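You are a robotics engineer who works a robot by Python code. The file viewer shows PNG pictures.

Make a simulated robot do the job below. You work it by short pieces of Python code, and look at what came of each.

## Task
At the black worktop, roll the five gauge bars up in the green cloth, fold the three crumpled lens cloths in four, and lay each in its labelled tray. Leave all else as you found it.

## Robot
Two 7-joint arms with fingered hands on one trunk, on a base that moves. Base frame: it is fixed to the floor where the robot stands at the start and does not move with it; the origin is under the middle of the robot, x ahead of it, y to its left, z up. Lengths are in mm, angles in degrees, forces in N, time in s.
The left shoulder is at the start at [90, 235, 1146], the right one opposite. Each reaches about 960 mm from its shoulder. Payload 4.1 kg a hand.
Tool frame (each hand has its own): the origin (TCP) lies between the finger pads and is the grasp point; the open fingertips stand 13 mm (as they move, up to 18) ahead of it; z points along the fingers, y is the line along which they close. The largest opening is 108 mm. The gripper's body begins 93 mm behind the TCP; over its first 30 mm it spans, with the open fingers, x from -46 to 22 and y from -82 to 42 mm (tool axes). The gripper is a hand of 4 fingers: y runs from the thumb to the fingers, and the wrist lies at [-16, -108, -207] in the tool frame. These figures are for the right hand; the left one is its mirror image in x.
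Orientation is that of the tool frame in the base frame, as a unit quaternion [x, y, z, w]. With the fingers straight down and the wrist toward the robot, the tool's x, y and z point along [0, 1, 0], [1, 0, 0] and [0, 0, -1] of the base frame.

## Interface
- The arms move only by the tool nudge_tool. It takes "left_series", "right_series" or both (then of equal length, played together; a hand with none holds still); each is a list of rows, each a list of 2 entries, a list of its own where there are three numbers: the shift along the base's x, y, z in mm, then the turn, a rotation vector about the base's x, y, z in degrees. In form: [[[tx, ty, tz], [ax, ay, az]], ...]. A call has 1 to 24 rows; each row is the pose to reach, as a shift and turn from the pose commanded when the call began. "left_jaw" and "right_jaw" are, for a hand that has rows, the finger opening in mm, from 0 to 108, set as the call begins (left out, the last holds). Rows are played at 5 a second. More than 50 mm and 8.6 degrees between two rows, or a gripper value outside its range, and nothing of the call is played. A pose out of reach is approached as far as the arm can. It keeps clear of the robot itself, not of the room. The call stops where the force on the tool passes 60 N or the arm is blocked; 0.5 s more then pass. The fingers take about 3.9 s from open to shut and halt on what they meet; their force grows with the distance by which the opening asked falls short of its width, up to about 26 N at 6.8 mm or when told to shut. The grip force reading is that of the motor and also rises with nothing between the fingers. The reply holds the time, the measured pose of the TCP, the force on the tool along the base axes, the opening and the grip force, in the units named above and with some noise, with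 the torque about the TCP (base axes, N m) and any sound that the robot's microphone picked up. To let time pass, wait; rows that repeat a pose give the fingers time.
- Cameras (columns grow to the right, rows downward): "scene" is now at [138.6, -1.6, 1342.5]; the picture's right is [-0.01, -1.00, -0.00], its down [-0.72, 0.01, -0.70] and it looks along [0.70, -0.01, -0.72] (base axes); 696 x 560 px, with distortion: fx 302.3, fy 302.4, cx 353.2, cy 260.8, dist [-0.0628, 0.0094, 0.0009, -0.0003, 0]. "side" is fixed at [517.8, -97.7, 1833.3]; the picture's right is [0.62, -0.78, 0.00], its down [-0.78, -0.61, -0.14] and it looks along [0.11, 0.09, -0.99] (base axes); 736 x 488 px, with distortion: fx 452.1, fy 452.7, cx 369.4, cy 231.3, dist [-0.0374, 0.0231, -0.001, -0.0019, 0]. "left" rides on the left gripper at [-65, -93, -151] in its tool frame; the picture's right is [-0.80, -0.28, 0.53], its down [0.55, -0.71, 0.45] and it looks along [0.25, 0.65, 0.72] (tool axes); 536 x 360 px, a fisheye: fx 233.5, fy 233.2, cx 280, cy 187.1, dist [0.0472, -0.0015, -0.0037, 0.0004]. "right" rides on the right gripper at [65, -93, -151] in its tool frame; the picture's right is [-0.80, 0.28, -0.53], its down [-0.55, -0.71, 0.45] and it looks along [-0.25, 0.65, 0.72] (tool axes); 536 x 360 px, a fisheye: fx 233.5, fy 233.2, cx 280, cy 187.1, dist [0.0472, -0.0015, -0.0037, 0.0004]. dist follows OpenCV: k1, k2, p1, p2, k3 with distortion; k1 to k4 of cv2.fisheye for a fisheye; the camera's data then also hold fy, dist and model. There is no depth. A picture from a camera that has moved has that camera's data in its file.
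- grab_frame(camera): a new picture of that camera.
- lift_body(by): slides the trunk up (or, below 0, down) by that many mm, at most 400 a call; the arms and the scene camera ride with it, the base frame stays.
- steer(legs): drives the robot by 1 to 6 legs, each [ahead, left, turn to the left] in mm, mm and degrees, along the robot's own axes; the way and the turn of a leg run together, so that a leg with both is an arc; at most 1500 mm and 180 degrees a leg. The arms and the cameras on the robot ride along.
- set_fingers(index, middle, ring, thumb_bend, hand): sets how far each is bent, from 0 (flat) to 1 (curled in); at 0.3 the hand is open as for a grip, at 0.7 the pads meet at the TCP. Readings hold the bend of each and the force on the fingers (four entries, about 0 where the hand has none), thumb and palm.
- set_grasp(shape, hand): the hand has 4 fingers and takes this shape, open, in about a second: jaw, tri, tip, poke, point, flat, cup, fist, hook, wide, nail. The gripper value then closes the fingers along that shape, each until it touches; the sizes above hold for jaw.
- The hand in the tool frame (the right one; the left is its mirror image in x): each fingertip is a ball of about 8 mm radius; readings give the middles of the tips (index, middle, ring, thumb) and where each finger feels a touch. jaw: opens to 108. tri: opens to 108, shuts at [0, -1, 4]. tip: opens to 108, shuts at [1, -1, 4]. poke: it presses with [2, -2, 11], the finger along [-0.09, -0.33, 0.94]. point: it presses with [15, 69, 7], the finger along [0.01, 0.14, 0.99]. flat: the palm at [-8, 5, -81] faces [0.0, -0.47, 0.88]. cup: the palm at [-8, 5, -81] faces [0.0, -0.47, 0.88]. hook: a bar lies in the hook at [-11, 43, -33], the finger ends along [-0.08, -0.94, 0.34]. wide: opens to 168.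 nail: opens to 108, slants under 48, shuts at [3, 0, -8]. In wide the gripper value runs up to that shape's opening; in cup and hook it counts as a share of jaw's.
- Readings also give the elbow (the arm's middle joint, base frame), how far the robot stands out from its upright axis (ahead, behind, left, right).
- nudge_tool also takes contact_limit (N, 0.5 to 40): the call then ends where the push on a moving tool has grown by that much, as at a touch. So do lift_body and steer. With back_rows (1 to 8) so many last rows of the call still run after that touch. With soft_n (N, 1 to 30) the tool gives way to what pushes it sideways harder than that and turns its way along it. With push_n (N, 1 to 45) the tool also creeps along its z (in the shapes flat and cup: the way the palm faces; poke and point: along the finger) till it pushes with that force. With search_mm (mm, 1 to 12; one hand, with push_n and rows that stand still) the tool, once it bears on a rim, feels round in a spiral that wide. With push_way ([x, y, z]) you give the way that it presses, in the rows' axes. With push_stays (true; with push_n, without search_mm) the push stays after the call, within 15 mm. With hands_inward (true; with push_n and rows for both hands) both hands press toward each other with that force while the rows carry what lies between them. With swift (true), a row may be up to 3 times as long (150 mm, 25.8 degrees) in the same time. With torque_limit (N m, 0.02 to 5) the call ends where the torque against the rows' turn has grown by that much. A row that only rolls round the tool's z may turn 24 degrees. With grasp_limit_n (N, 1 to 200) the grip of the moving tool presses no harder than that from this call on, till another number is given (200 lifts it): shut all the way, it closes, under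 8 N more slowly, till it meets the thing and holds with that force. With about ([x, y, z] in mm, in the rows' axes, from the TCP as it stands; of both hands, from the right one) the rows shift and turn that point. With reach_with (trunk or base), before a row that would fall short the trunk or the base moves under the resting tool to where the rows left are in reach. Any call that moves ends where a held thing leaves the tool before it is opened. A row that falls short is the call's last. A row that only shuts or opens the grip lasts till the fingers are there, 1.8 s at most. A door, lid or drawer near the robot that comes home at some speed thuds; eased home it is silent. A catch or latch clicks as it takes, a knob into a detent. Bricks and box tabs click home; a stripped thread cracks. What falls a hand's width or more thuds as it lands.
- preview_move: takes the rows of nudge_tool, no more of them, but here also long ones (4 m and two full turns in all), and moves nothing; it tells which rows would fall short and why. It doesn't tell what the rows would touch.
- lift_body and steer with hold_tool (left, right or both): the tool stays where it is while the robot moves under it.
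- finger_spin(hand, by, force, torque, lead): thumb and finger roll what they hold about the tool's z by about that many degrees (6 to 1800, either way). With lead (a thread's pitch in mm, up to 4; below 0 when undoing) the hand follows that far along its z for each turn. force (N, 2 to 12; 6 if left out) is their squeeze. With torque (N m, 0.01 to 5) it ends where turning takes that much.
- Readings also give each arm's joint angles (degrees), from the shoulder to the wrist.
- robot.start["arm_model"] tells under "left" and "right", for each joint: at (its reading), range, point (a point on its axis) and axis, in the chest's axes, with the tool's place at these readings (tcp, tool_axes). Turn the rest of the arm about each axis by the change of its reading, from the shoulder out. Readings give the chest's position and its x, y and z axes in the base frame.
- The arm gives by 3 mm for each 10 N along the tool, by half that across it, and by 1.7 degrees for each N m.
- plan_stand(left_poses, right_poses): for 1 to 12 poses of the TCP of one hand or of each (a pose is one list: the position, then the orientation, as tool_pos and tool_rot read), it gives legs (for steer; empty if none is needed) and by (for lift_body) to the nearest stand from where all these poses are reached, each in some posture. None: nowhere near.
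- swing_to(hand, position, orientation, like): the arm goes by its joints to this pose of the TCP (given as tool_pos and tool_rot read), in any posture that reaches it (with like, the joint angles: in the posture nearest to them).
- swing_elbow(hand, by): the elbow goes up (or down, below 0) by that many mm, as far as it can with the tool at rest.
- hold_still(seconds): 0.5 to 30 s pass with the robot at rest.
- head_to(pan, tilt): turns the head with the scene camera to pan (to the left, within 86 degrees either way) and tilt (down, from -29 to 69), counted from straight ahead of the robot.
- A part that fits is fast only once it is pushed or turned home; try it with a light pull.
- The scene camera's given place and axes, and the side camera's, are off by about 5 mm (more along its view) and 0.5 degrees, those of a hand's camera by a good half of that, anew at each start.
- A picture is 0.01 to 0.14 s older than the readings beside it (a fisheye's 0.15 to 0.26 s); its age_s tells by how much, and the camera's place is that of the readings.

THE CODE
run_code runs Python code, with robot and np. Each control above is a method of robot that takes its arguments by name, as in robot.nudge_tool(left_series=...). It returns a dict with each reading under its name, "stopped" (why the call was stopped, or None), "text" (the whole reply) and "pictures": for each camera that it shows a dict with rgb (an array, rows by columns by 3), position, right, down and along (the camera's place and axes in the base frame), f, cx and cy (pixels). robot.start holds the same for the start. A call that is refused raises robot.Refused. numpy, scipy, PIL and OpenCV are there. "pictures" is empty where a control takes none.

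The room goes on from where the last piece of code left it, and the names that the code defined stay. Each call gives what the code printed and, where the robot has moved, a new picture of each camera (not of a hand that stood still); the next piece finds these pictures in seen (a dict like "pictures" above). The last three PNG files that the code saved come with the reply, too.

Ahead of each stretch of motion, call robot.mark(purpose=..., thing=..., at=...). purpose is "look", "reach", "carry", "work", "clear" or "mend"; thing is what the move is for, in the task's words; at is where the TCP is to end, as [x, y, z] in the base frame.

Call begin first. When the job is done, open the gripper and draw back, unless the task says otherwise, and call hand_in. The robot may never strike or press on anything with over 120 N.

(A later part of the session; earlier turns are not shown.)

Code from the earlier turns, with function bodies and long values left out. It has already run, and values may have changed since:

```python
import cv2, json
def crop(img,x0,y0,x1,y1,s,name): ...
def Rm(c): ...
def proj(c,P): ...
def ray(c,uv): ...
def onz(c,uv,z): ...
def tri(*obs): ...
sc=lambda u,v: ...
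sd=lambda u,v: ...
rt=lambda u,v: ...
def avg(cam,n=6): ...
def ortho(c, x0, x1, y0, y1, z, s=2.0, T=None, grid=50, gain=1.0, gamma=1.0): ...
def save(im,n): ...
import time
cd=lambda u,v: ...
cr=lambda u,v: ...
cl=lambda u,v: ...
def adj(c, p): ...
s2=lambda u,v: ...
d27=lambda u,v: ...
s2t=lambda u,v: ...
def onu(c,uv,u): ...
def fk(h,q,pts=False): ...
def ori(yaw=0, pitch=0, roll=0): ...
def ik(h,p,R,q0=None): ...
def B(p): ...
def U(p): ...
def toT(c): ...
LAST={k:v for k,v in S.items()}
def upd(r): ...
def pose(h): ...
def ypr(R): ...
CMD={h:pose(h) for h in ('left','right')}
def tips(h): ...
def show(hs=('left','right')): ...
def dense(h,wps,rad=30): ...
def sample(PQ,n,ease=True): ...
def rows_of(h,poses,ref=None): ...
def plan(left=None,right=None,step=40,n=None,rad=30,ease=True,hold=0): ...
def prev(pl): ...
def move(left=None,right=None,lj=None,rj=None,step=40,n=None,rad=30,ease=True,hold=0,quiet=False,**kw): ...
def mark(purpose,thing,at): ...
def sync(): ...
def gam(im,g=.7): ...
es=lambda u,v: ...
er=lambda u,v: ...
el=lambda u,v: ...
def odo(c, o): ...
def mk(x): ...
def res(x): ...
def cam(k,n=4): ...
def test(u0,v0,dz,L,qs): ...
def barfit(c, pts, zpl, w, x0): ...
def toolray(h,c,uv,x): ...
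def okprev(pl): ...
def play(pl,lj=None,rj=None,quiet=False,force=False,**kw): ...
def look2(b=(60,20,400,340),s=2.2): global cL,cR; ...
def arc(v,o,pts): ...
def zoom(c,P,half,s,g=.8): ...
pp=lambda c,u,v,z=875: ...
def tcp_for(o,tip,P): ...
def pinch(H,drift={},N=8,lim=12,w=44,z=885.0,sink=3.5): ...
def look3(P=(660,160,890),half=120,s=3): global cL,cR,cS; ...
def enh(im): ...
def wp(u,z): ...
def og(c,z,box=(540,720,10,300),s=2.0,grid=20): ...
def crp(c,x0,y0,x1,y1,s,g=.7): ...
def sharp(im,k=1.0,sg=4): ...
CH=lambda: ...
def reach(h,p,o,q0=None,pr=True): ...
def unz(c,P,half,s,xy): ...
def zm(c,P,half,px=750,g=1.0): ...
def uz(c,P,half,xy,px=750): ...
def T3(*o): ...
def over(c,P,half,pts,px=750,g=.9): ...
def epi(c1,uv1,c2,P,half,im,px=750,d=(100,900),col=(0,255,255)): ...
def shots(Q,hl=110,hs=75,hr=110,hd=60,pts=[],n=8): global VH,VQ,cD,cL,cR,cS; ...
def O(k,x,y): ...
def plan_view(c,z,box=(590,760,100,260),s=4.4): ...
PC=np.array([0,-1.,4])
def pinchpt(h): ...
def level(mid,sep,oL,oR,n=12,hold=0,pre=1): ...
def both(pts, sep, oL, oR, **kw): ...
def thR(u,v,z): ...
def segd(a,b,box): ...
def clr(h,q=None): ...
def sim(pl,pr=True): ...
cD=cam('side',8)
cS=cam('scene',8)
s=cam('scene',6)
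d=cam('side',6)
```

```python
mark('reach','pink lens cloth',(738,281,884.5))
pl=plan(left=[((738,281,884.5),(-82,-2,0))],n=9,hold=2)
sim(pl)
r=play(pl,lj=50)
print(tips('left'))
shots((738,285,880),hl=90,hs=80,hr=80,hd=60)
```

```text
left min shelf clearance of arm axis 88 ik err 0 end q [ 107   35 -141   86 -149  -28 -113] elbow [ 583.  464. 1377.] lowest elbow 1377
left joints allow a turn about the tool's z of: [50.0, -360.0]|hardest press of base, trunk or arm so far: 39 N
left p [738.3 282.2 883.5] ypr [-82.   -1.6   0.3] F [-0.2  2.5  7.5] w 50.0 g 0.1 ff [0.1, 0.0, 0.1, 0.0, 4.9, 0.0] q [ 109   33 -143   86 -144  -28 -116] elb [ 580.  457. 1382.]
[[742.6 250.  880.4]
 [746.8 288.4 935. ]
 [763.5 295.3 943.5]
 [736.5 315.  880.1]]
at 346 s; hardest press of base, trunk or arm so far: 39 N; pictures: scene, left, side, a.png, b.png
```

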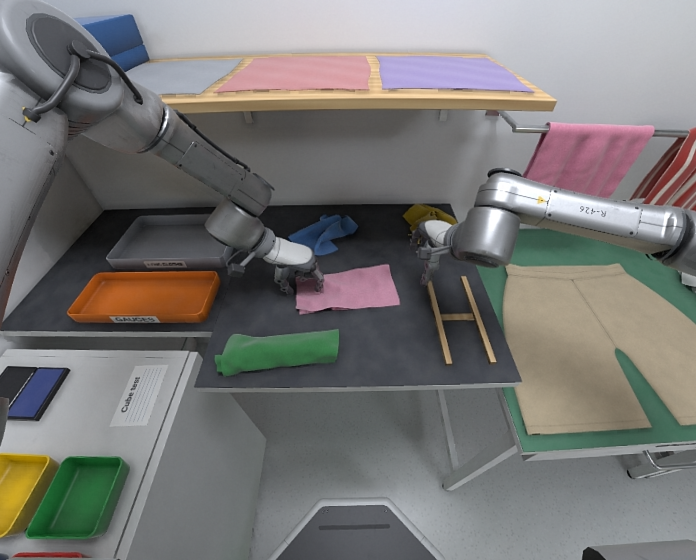

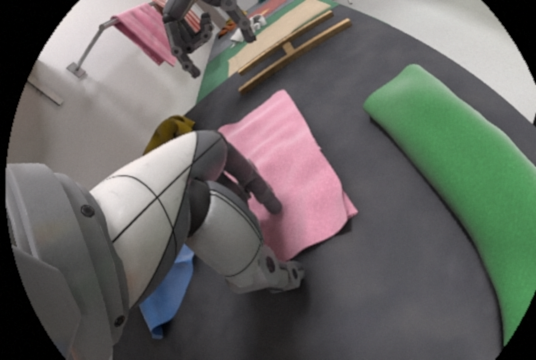

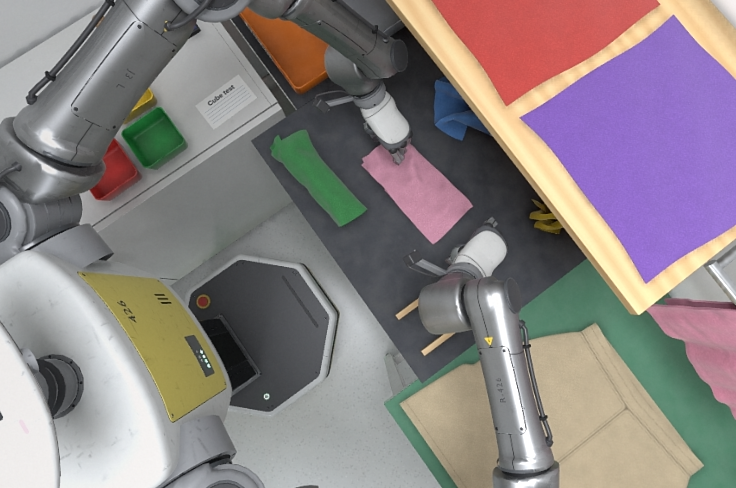

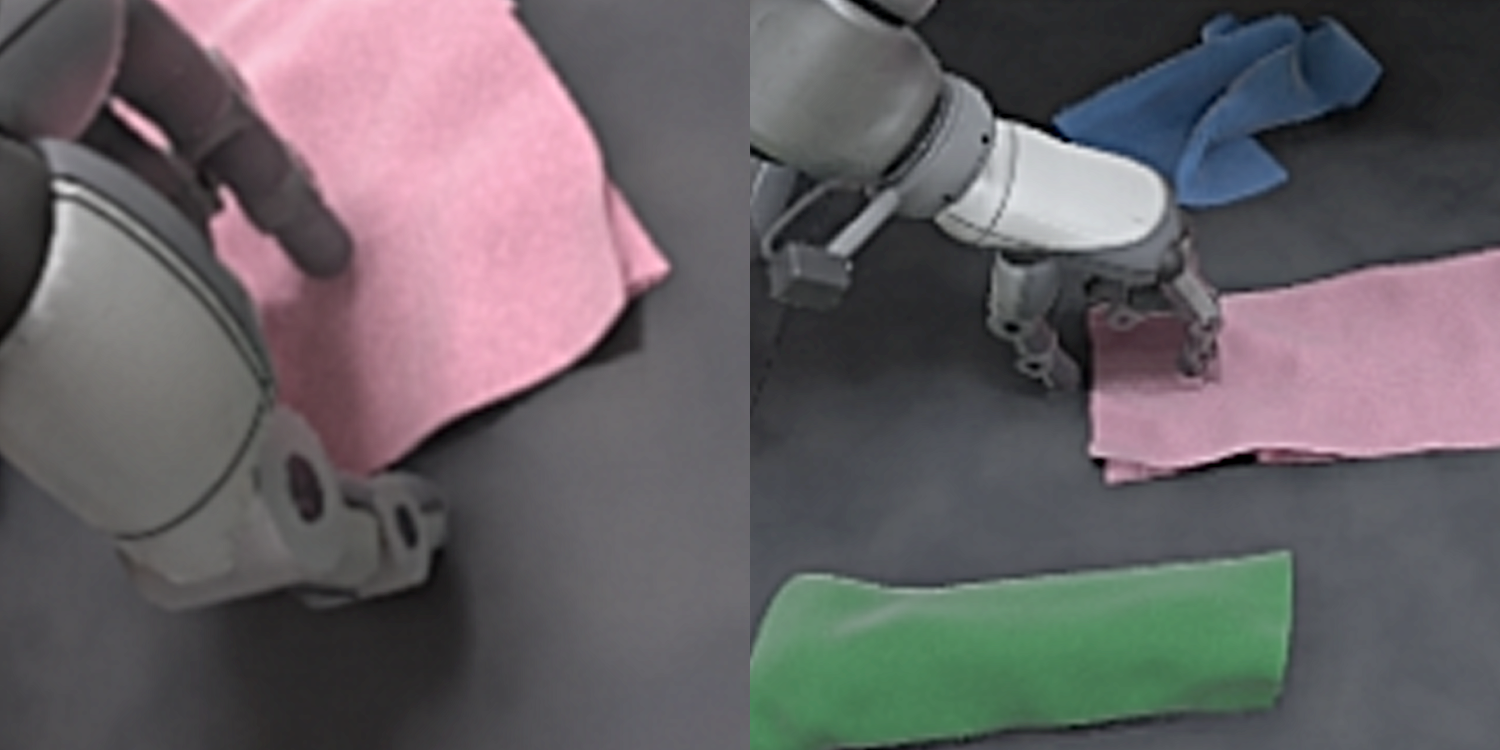

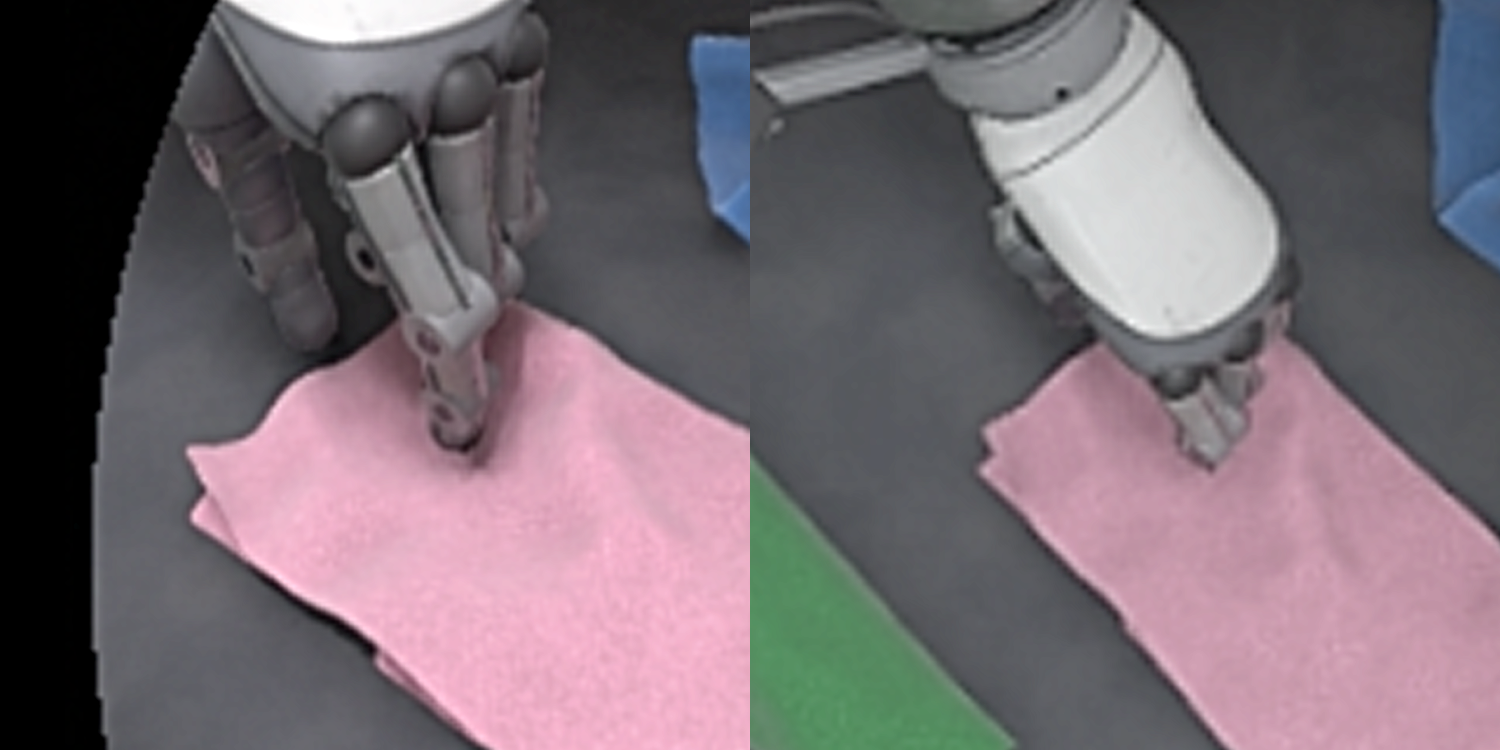

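```python
mark('reach','pink lens cloth',(741.5,256,884))
pl=plan(left=[((741.5,256.5,884.0),(-82,-1,0))],n=9,hold=3,ease=False)
r=play(pl,lj=0,grasp_limit_n=12)
print(tips('left'))
shots((740,265,885),hl=90,hs=80,hr=80,hd=60)
```

```text
left joints allow a turn about the tool's z of: [50.0, -360.0]|hardest press of base, trunk or arm so far: 39 N
left p [741.4 258.7 883.9] ypr [-82.2  -0.6   0. ] F [-1.1  5.6  7.7] w 0.0 g 0.0 ff [0.0, 0.0, 0.1, 0.0, 5.7, 0.0] q [ 110   30 -143   85 -144  -28 -113] elb [ 583.  433. 1382.]
[[739.9 257.  880.7]
 [750.2 264.  935.5]
 [767.  270.7 943.9]
 [738.7 273.6 879.5]]
at 349 s; hardest press of base, trunk or arm so far: 39 N; pictures: scene, left, side, a.png, b.png
```

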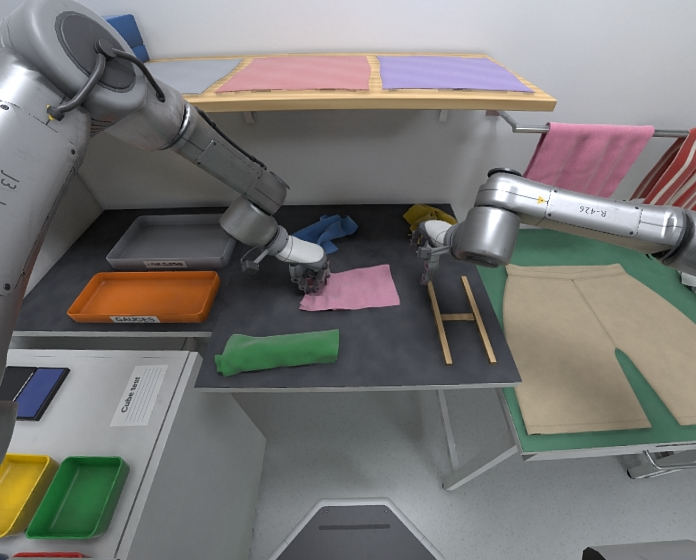

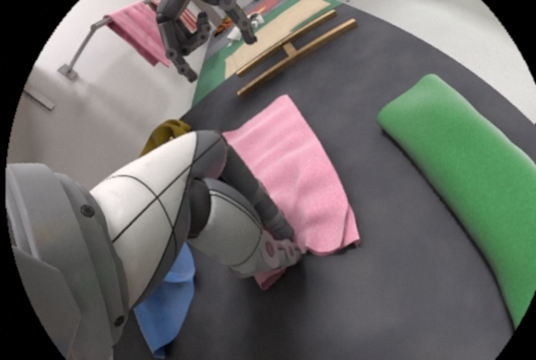

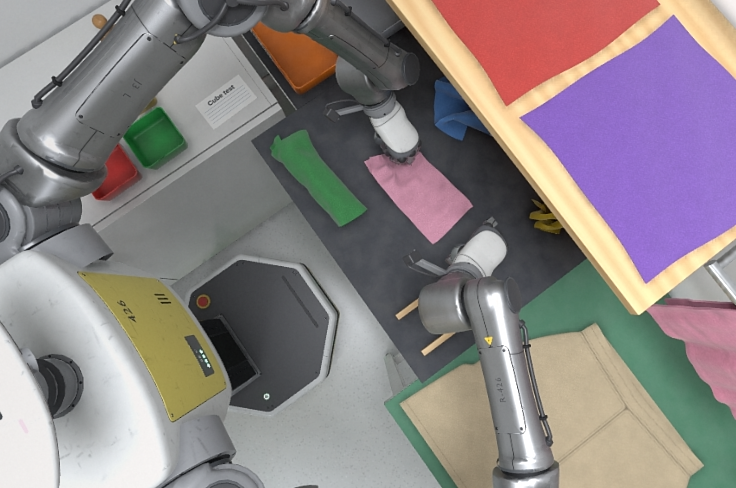

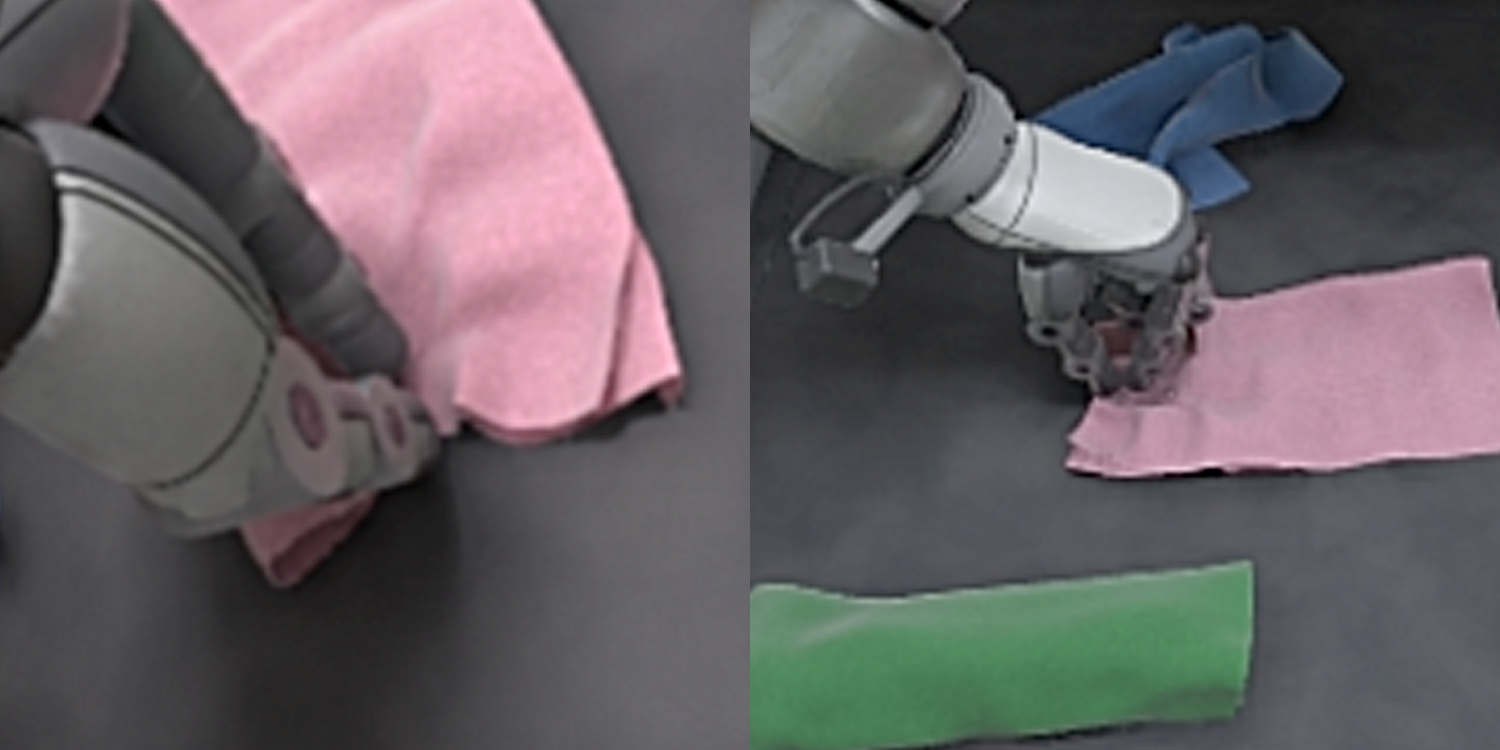

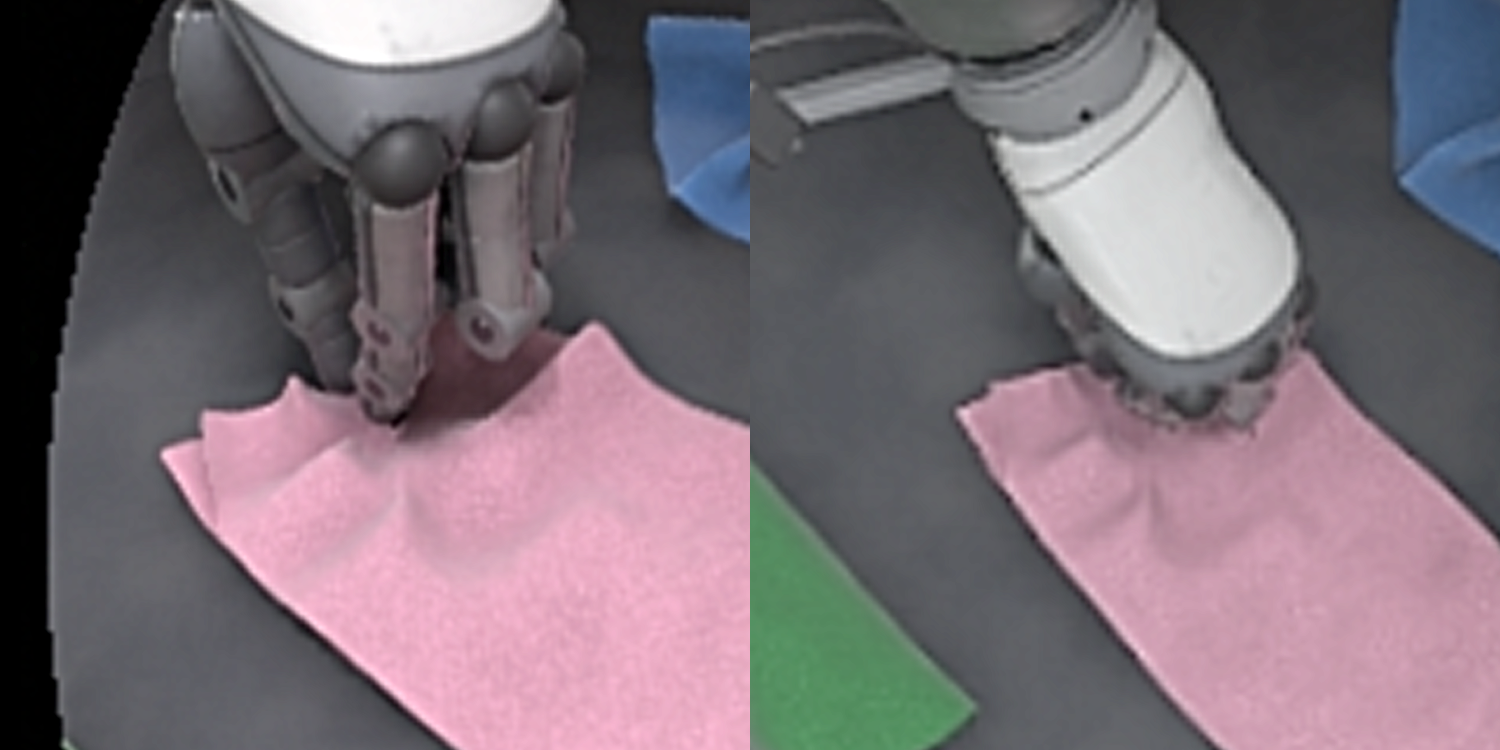

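```python
shots((739,265,882),hl=35,hs=35,hr=35,hd=35,n=12)
print(LAST['text'] if 'text' in LAST else LAST.keys())
```

```text
t: 349.0
left_tool_pos: [788.0, 45.6, 883.9]
left_tool_rot: [0.997, -0.072, 0.0, 0.005]
left_contact_force: [0.5, 5.7, 7.7]
left_mean force: [0.84, 5.8, 7.75]
left_torque: [-0.01, -0.16, -0.05]
left_grip_width: 0.0
left_gripper_force: 0.0
left_shape: tip
left_bend: [0.71, 0.93, 0.95, 0.69]
left_finger forces: [0.0, 0.0, 0.1, 0.0, 5.7, 0.0]
left_fingertips: [[-1.7, 1.5, 3.2], [9.5, -3.5, -51.6], [27.1, -7.8, -60.1], [-0.6, -15.1, 4.2]]
left_touch: [-, -, -, [-3.8, -19.3, 13.6]]
left_joint angles: [109.7, 29.9, -143.2, 84.6, -144.3, -27.6, -113.3]
left_elbow: [684.0, 257.0, 1382.0]
right_tool_pos: [725.6, -184.0, 965.3]
right_tool_rot: [0.765, 0.635, 0.101, 0.011]
right_contact_force: [0.5, 2.0, -0.8]
right_mean force: [0.46, 1.93, -0.88]
right_torque: [0.03, 0.05, -0.28]
right_grip_width: 83.9
right_gripper_force: 0.1
right_shape: tip
right_bend: [0.4, 0.93, 0.95, 0.38]
right_finger forces: [0.0, 0.0, 0.0, 0.0, 0.0, 0.0]
right_fingertips: [[-0.1, 47.3, 4.1], [-8.4, -3.4, -50.7], [-27.0, -7.8, -59.8], [-4.2, -48.1, 2.6]]
right_joint angles: [62.8, 62.2, -63.1, 115.2, -136.6, 61.9, -106.8]
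right_elbow: [377.0, -461.0, 1207.0]
left joints allow a turn about the tool's z of: [50.0, -360.0]
trunk travel left (down, up): [-743.0, 197.0]
robot x, y, heading: [176.2, 128.0, -15.7]
stands out: [700.0, 290.0, 330.0, 580.0]
chest position: [179.9, 125.1, 1235.9]
chest axes: [[0.9624, -0.2717, -0.004], [0.2717, 0.9624, 0.0005], [0.0037, -0.0016, 1.0]]
head pan, tilt: [-0.8, 45.5]
hardest press of base, trunk or arm so far: 39 N
at 349 s; hardest press of base, trunk or arm so far: 39 N; pictures: a.png, b.png
```

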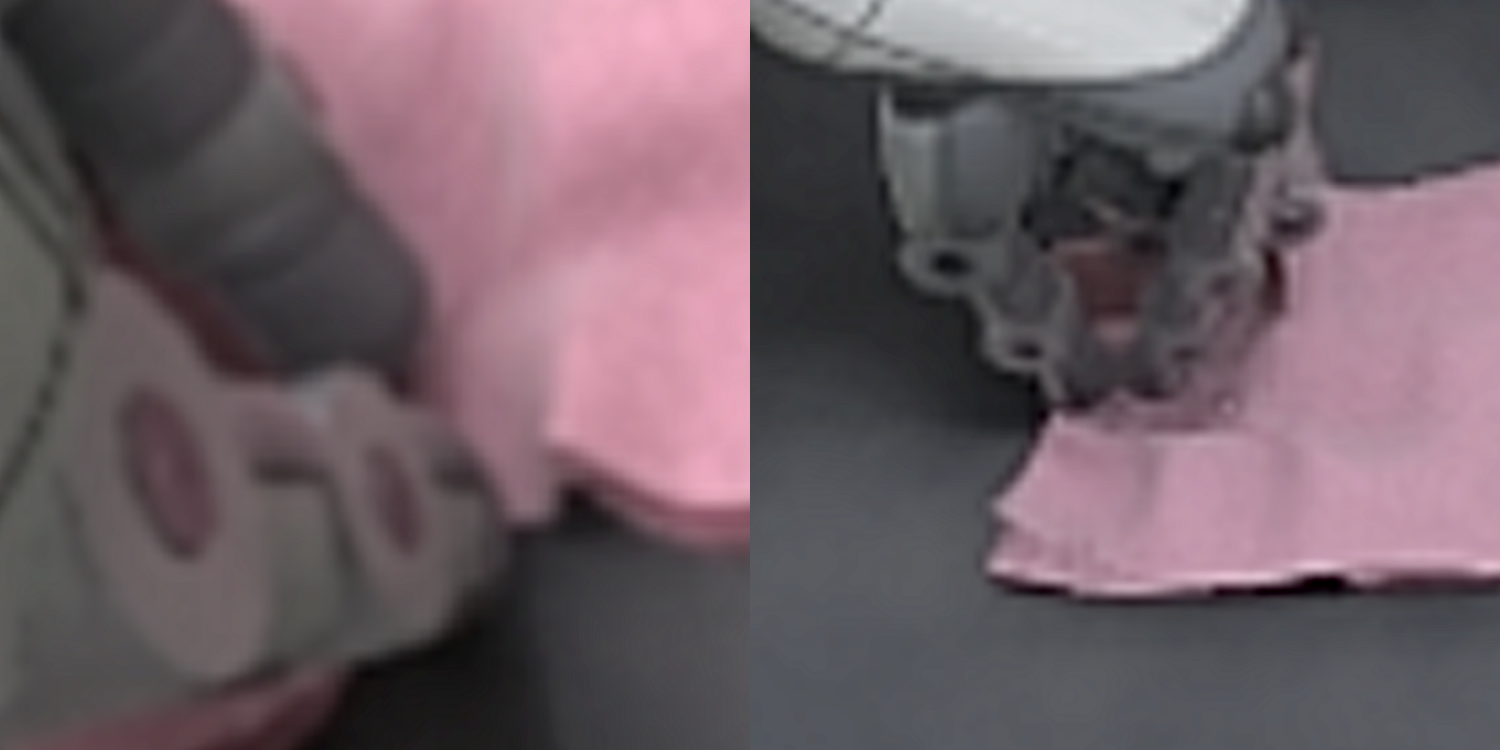

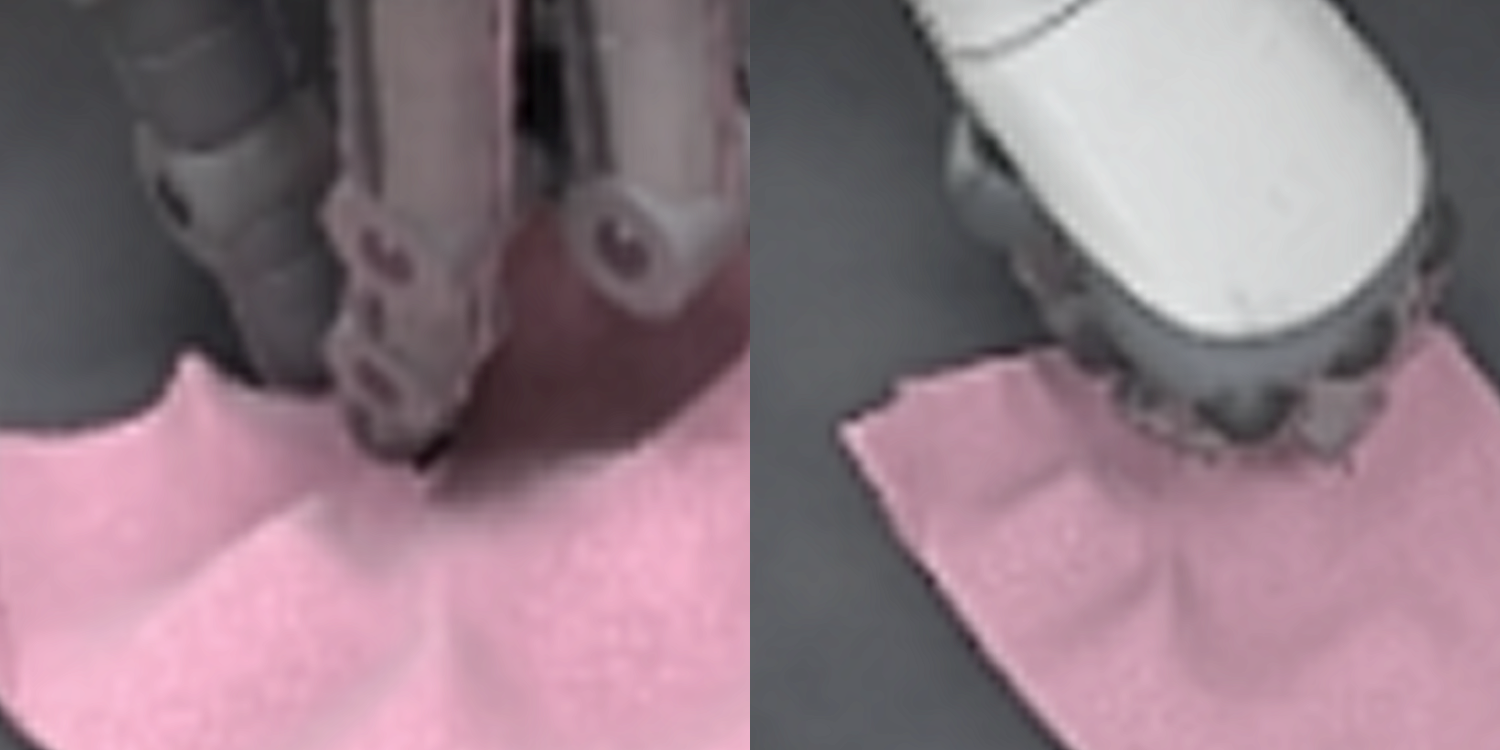

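```python
mark('mend','pink lens cloth',(740,268,905))
pl=plan(left=[((741,260,898),(-82,0,0)),((740,268,905),(-82,3,0))],n=8,hold=3,rad=8)
sim(pl)
r=play(pl,lj=52)
print(tips('left'))
time.sleep(1.0)
shots((738,265,880),hl=90,hs=80,hr=80,hd=60)
```

```text
left min shelf clearance of arm axis 87 ik err 0 end q [ 113   30 -144   87 -151  -27 -105] elbow [ 578.  425. 1403.] lowest elbow 1380
left joints allow a turn about the tool's z of: [40.0, -360.0]|hardest press of base, trunk or arm so far: 39 N
left p [739.8 269.  902.7] ypr [-82.1   3.   -0.1] F [0.3 1.1 0.8] w 52.1 g 0.1 ff [0.1, 0.1, 0.0, 0.1, 0.1, 0.0] q [ 114   28 -147   86 -145  -28 -110] elb [ 576.  415. 1407.]
[[744.3 235.9 897.1]
 [748.8 271.5 954.3]
 [766.1 277.3 963.1]
 [737.7 302.1 901.5]]
at 351 s; hardest press of base, trunk or arm so far: 39 N; pictures: scene, left, side, a.png, b.png
```

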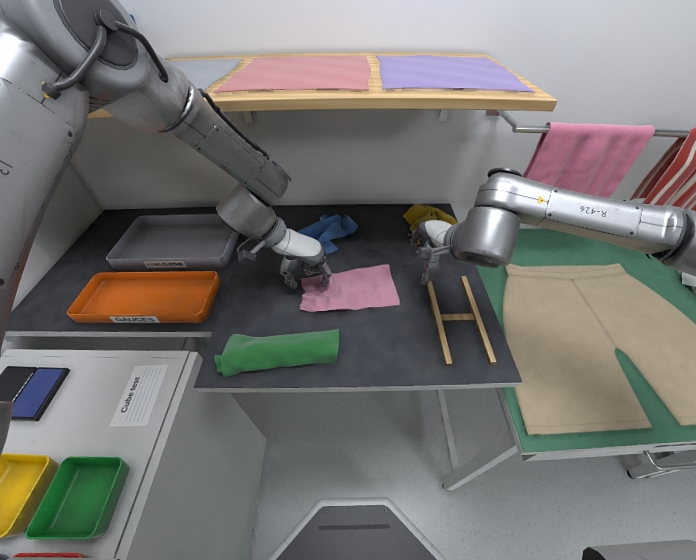

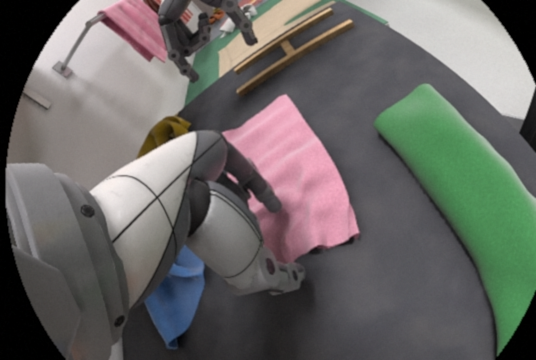

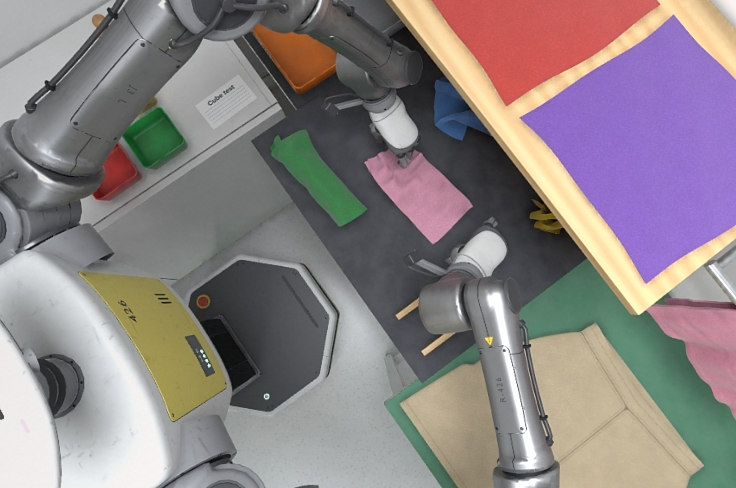

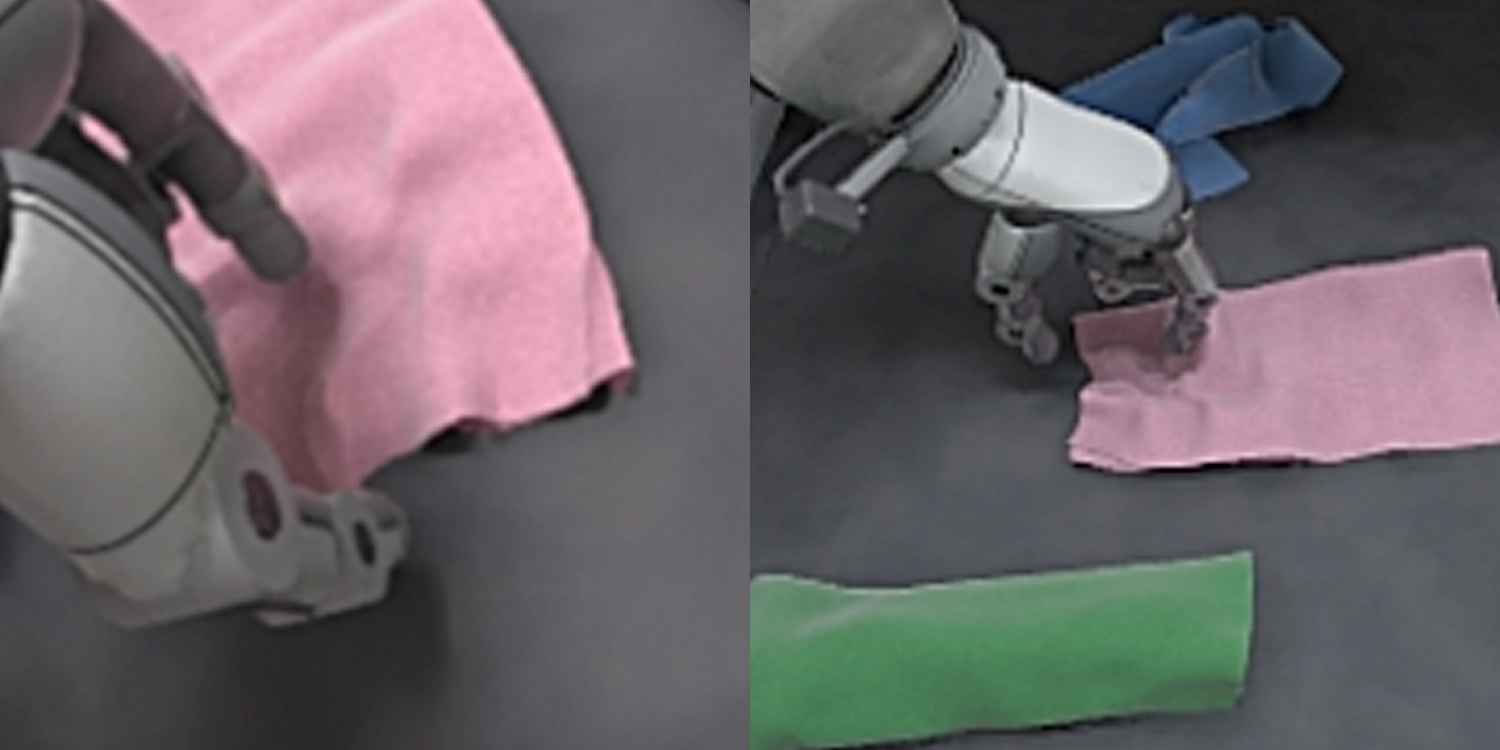

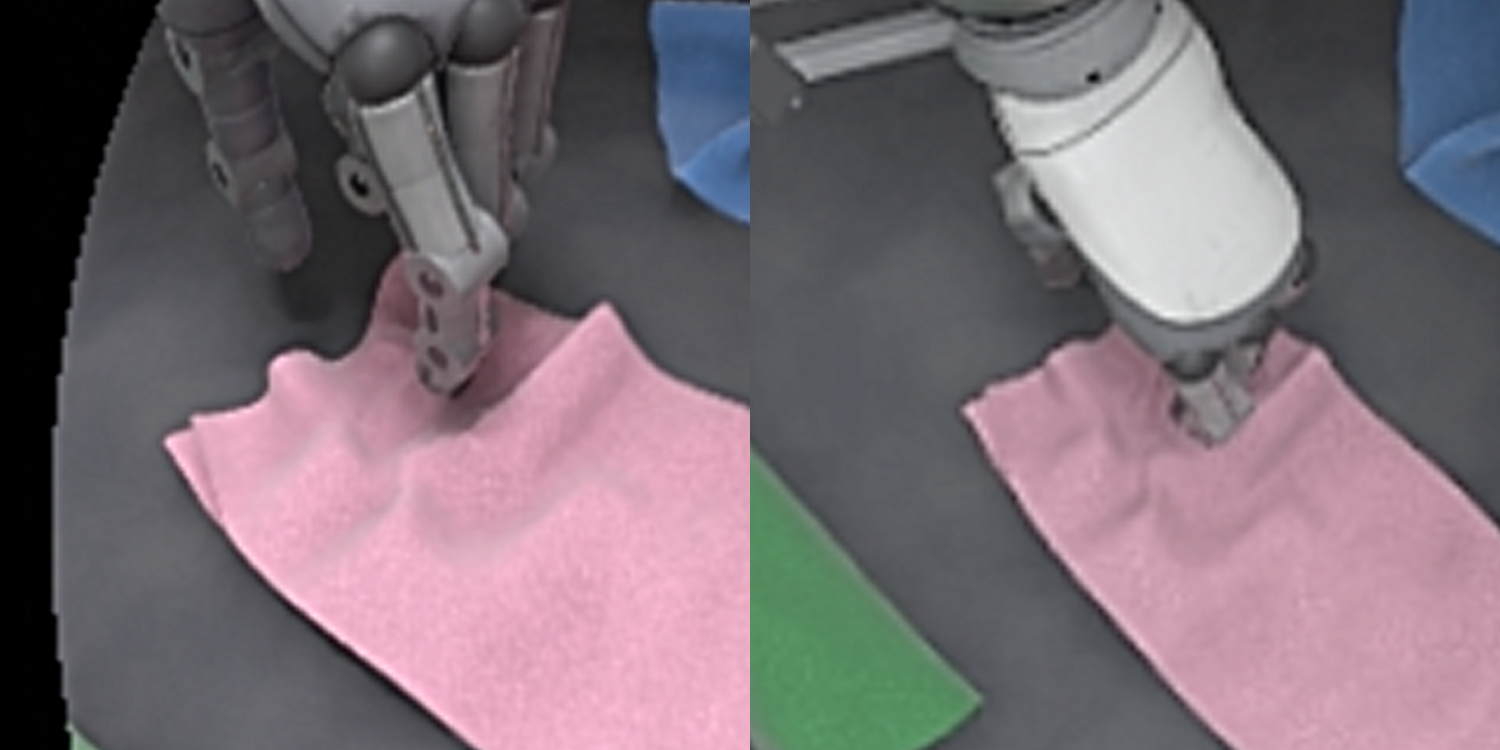

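```python
print('near arch',T3(O('L',465,420),O('S',1083,385),O('R',290,352),O('D',1065,348)))
print('near-left corner',T3(O('L',632,365),O('S',1072,458),O('R',166,440),O('D',963,408)))
print('far ridge',T3(O('R',605,305),O('D',1312,345)))
for xy in [(370,480),(420,440)]: print('L edge',onz(*O('L',*xy),876))
print('S edge',onz(*O('S',1092,375),875),onz(*O('S',1075,320),880))
print('R edge',onz(*O('R',345,357),875))
im=ortho(cS,640,840,180,340,875,s=4.5,grid=20)
im2=ortho(cD,640,840,180,340,875,s=4.5,grid=20)
save(np.hstack([im,im2]),'a.png')
```

```text
[723.3 283.9 886.8] [4.  2.5 0.5 2. ]
near arch [723.3 283.9 886.8]
[684.4 286.9 883.2] [0.7 0.9 1.  0.5]
near-left corner [684.4 286.9 883.2]
[796.2 234.1 886.7] [0.5 0.5]
far ridge [796.2 234.1 886.7]
L edge [747.  285.7 876. ]
L edge [733.4 281.4 876. ]
S edge [742.4 282.9 875. ] [775.8 294.6 880. ]
R edge [738.4 281.7 875. ]
at 351 s; hardest press of base, trunk or arm so far: 39 N; pictures: a.png
```

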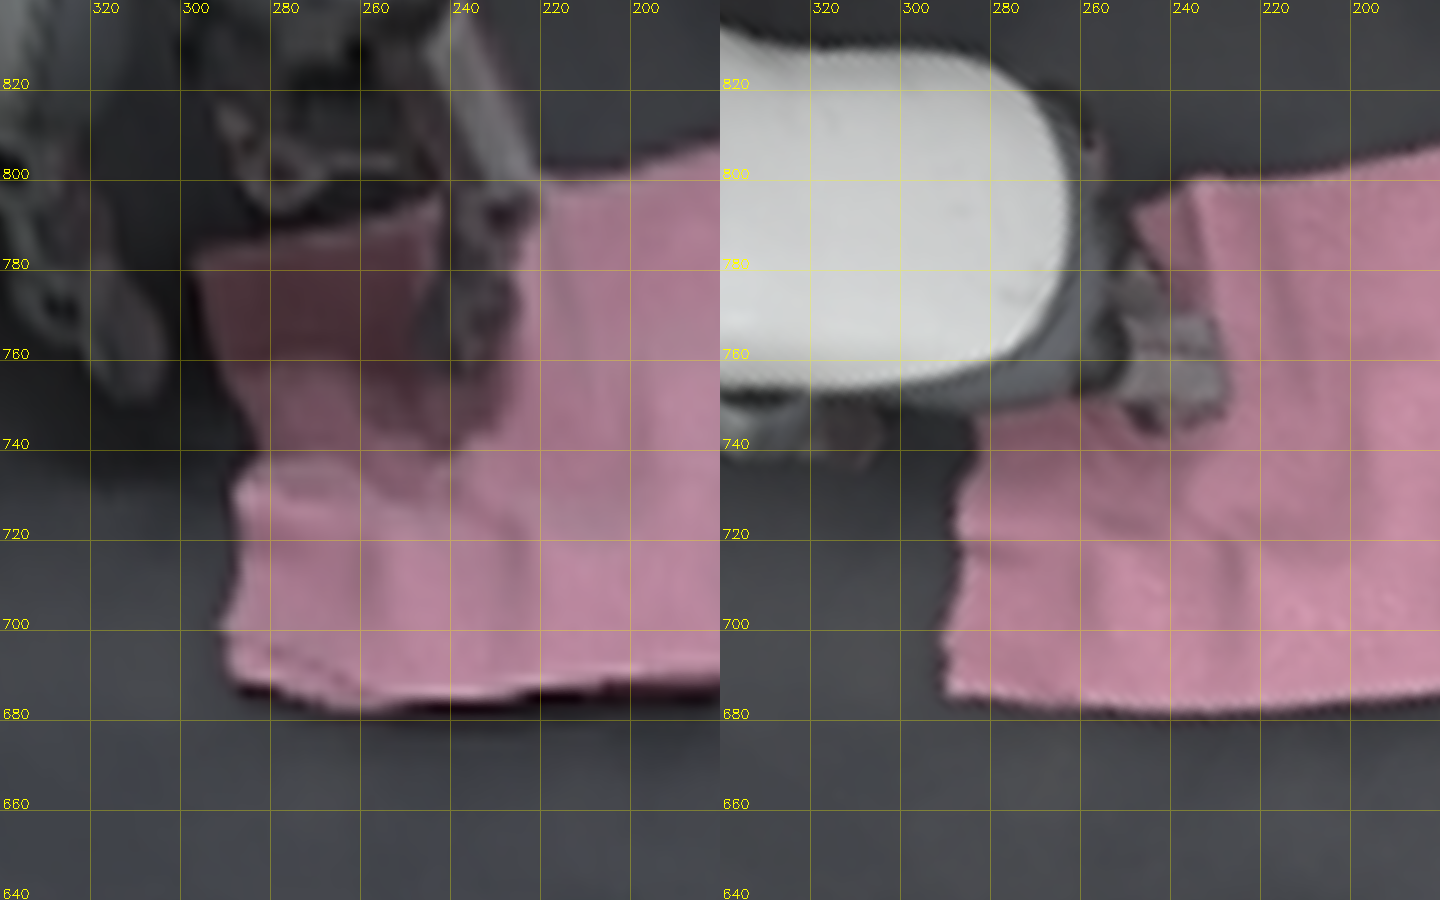

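```python
mark('mend','pink lens cloth',(735,266,882.5))
pl=plan(left=[((735,266,882.5),(-82,2,0))],n=5,hold=2)
sim(pl)
r=play(pl)
print(tips('left'))
import re
print([l for l in r['text'].split('\n') if l.startswith('left_touch') or l.startswith('left_fingertips')])
shots((735,268,880),hl=60,hs=60,hr=60,hd=50)
```

```text
left min shelf clearance of arm axis 88 ik err 0 end q [ 110   30 -142   86 -150  -25 -108] elbow [ 585.  433. 1385.] lowest elbow 1385
left joints allow a turn about the tool's z of: [50.0, -360.0]|hardest press of base, trunk or arm so far: 39 N
left p [735.9 266.5 883.9] ypr [-82.1   1.5   0.4] F [ 1.1  4.7 10.5] w 51.7 g 0.1 ff [0.1, 0.0, 0.1, 0.0, 0.0, 0.0] q [ 111   30 -144   86 -145  -26 -112] elb [ 581.  429. 1389.]
[[740.7 234.5 879. ]
 [744.3 270.3 935.5]
 [761.5 276.3 944.4]
 [734.3 301.5 882.2]]
['left_fingertips: [[0.3, 32.5, 4.0], [9.2, -3.9, -51.5], [27.1, -7.8, -60.1], [3.2, -34.8, 2.6]]']
at 353 s; hardest press of base, trunk or arm so far: 39 N; pictures: scene, left, side, a.png, b.png
```

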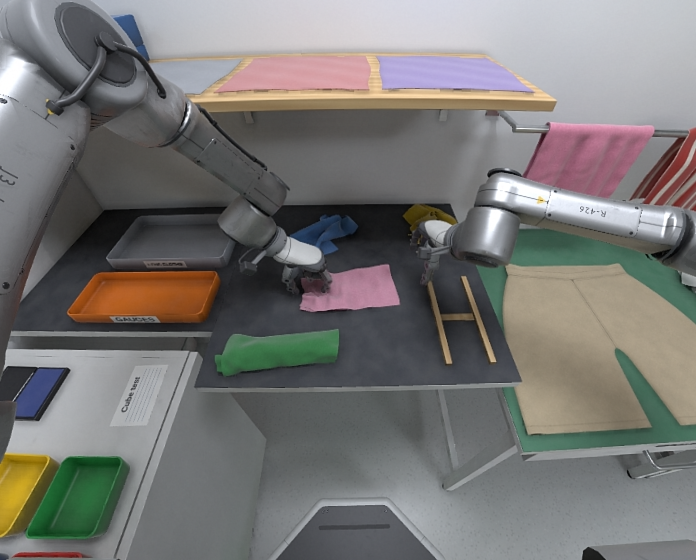

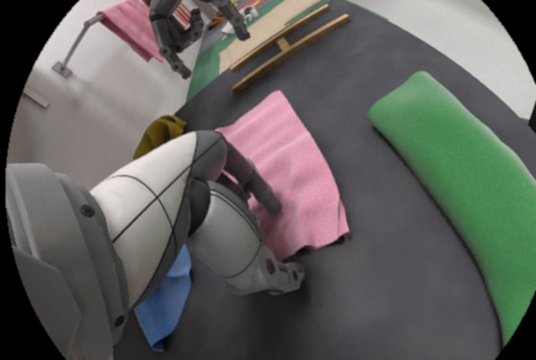

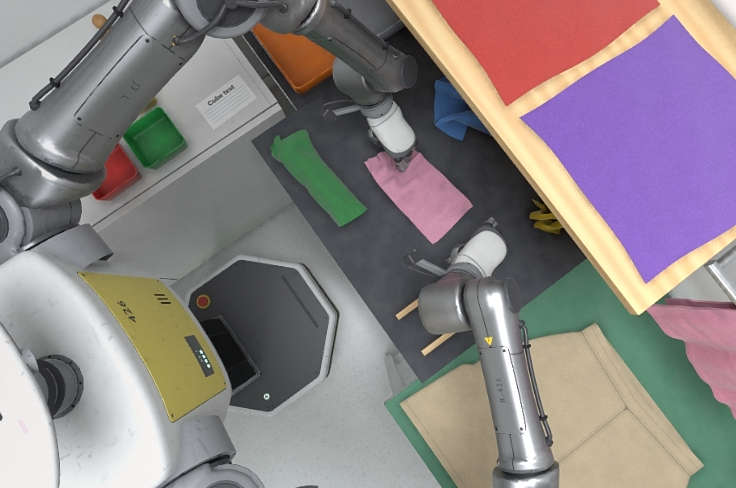

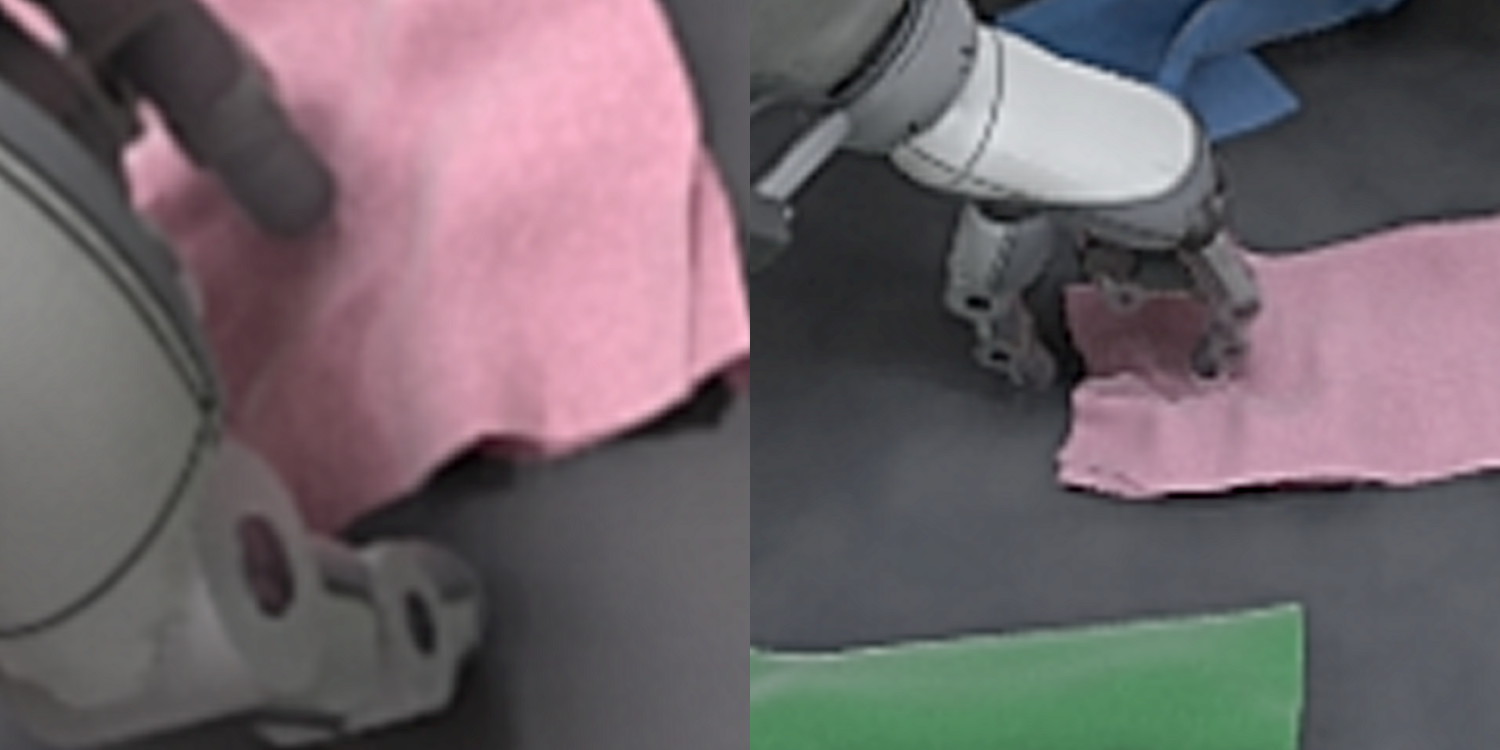

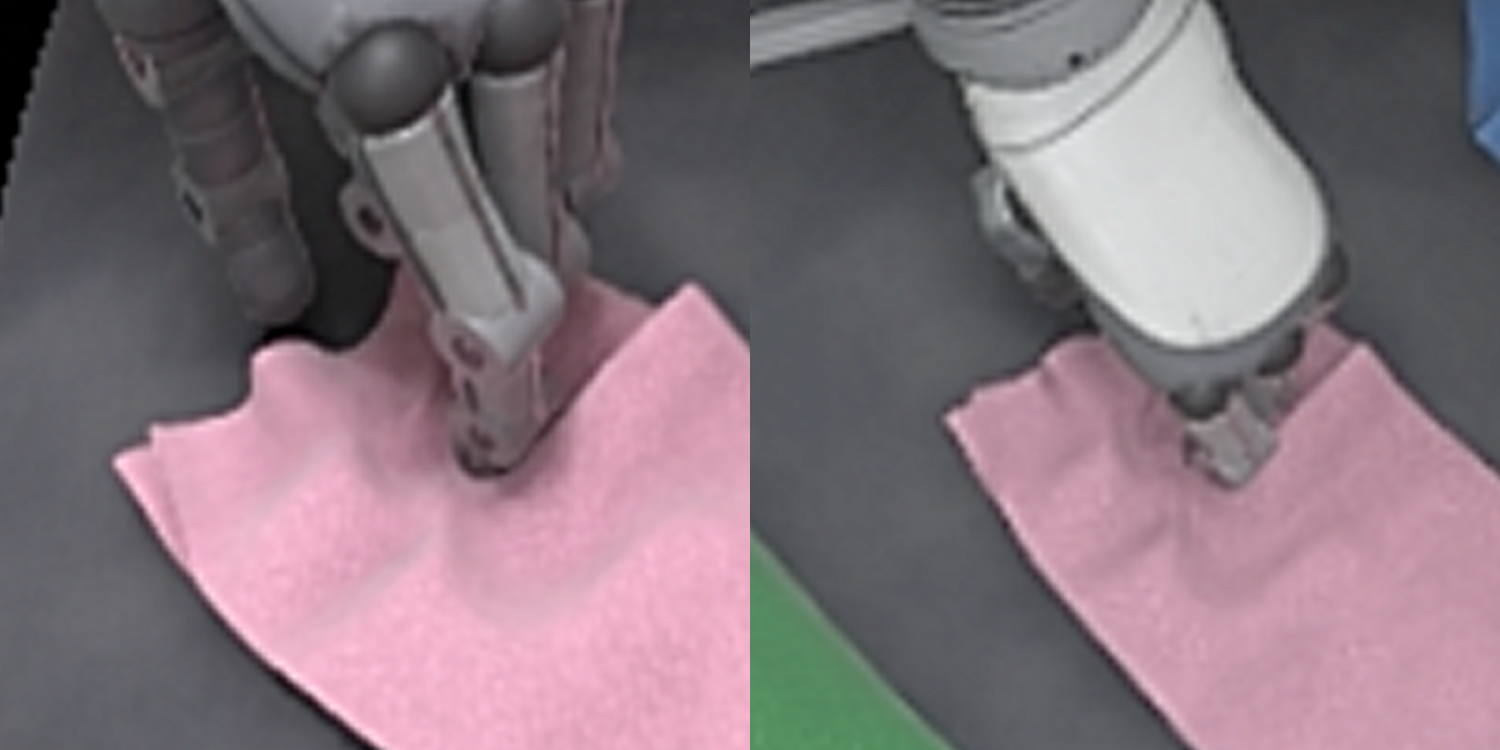

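```python
mark('mend','pink lens cloth',(738.5,243,882))
wps=[]
for i,pt in enumerate([0.3,0.2,0.4,0.8,1.3,2.0,3.0,4.2,5.5]):
    f_=(i+1)/9
    wps.append(((735+3.3*f_,266-23.5*f_,881.8),(-82,pt,0)))
pl=plan(left=wps,n=9,hold=3,ease=False,rad=1)
sim(pl)
r=play(pl,lj=0,grasp_limit_n=12)
print(tips('left'))
print([l for l in r['text'].split('\n') if l.startswith('left_touch') or l.startswith('left_fingertips')])
shots((737,250,885),hl=60,hs=60,hr=60,hd=50)
```

```text
left min shelf clearance of arm axis 92 ik err 0 end q [ 112   24 -144   85 -151  -24 -102] elbow [ 584.  391. 1388.] lowest elbow 1381
left joints allow a turn about the tool's z of: [40.0, -360.0]|hardest press of base, trunk or arm so far: 39 N
left p [740.1 242.2 884.4] ypr [-82.3   5.4   0.5] F [ 0.8  0.8 11.9] w 0.0 g 11.6 ff [0.8, 0.1, 0.0, 0.1, 0.1, 0.1] q [ 113   23 -146   84 -145  -26 -107] elb [ 581.  383. 1394.]
[[739.1 235.9 878.5]
 [748.6 241.7 937.4]
 [765.5 247.5 946.7]
 [737.8 250.7 880.8]]
['left_fingertips: [[-1.8, 6.7, 5.3], [8.9, -3.4, -52.8], [26.5, -7.7, -61.6], [-1.2, -8.3, 4.4]]', 'left_touch: [[-4.9, 10.1, 14.4], -, -, -]']
at 356 s; hardest press of base, trunk or arm so far: 39 N; pictures: scene, left, side, a.png, b.png
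```

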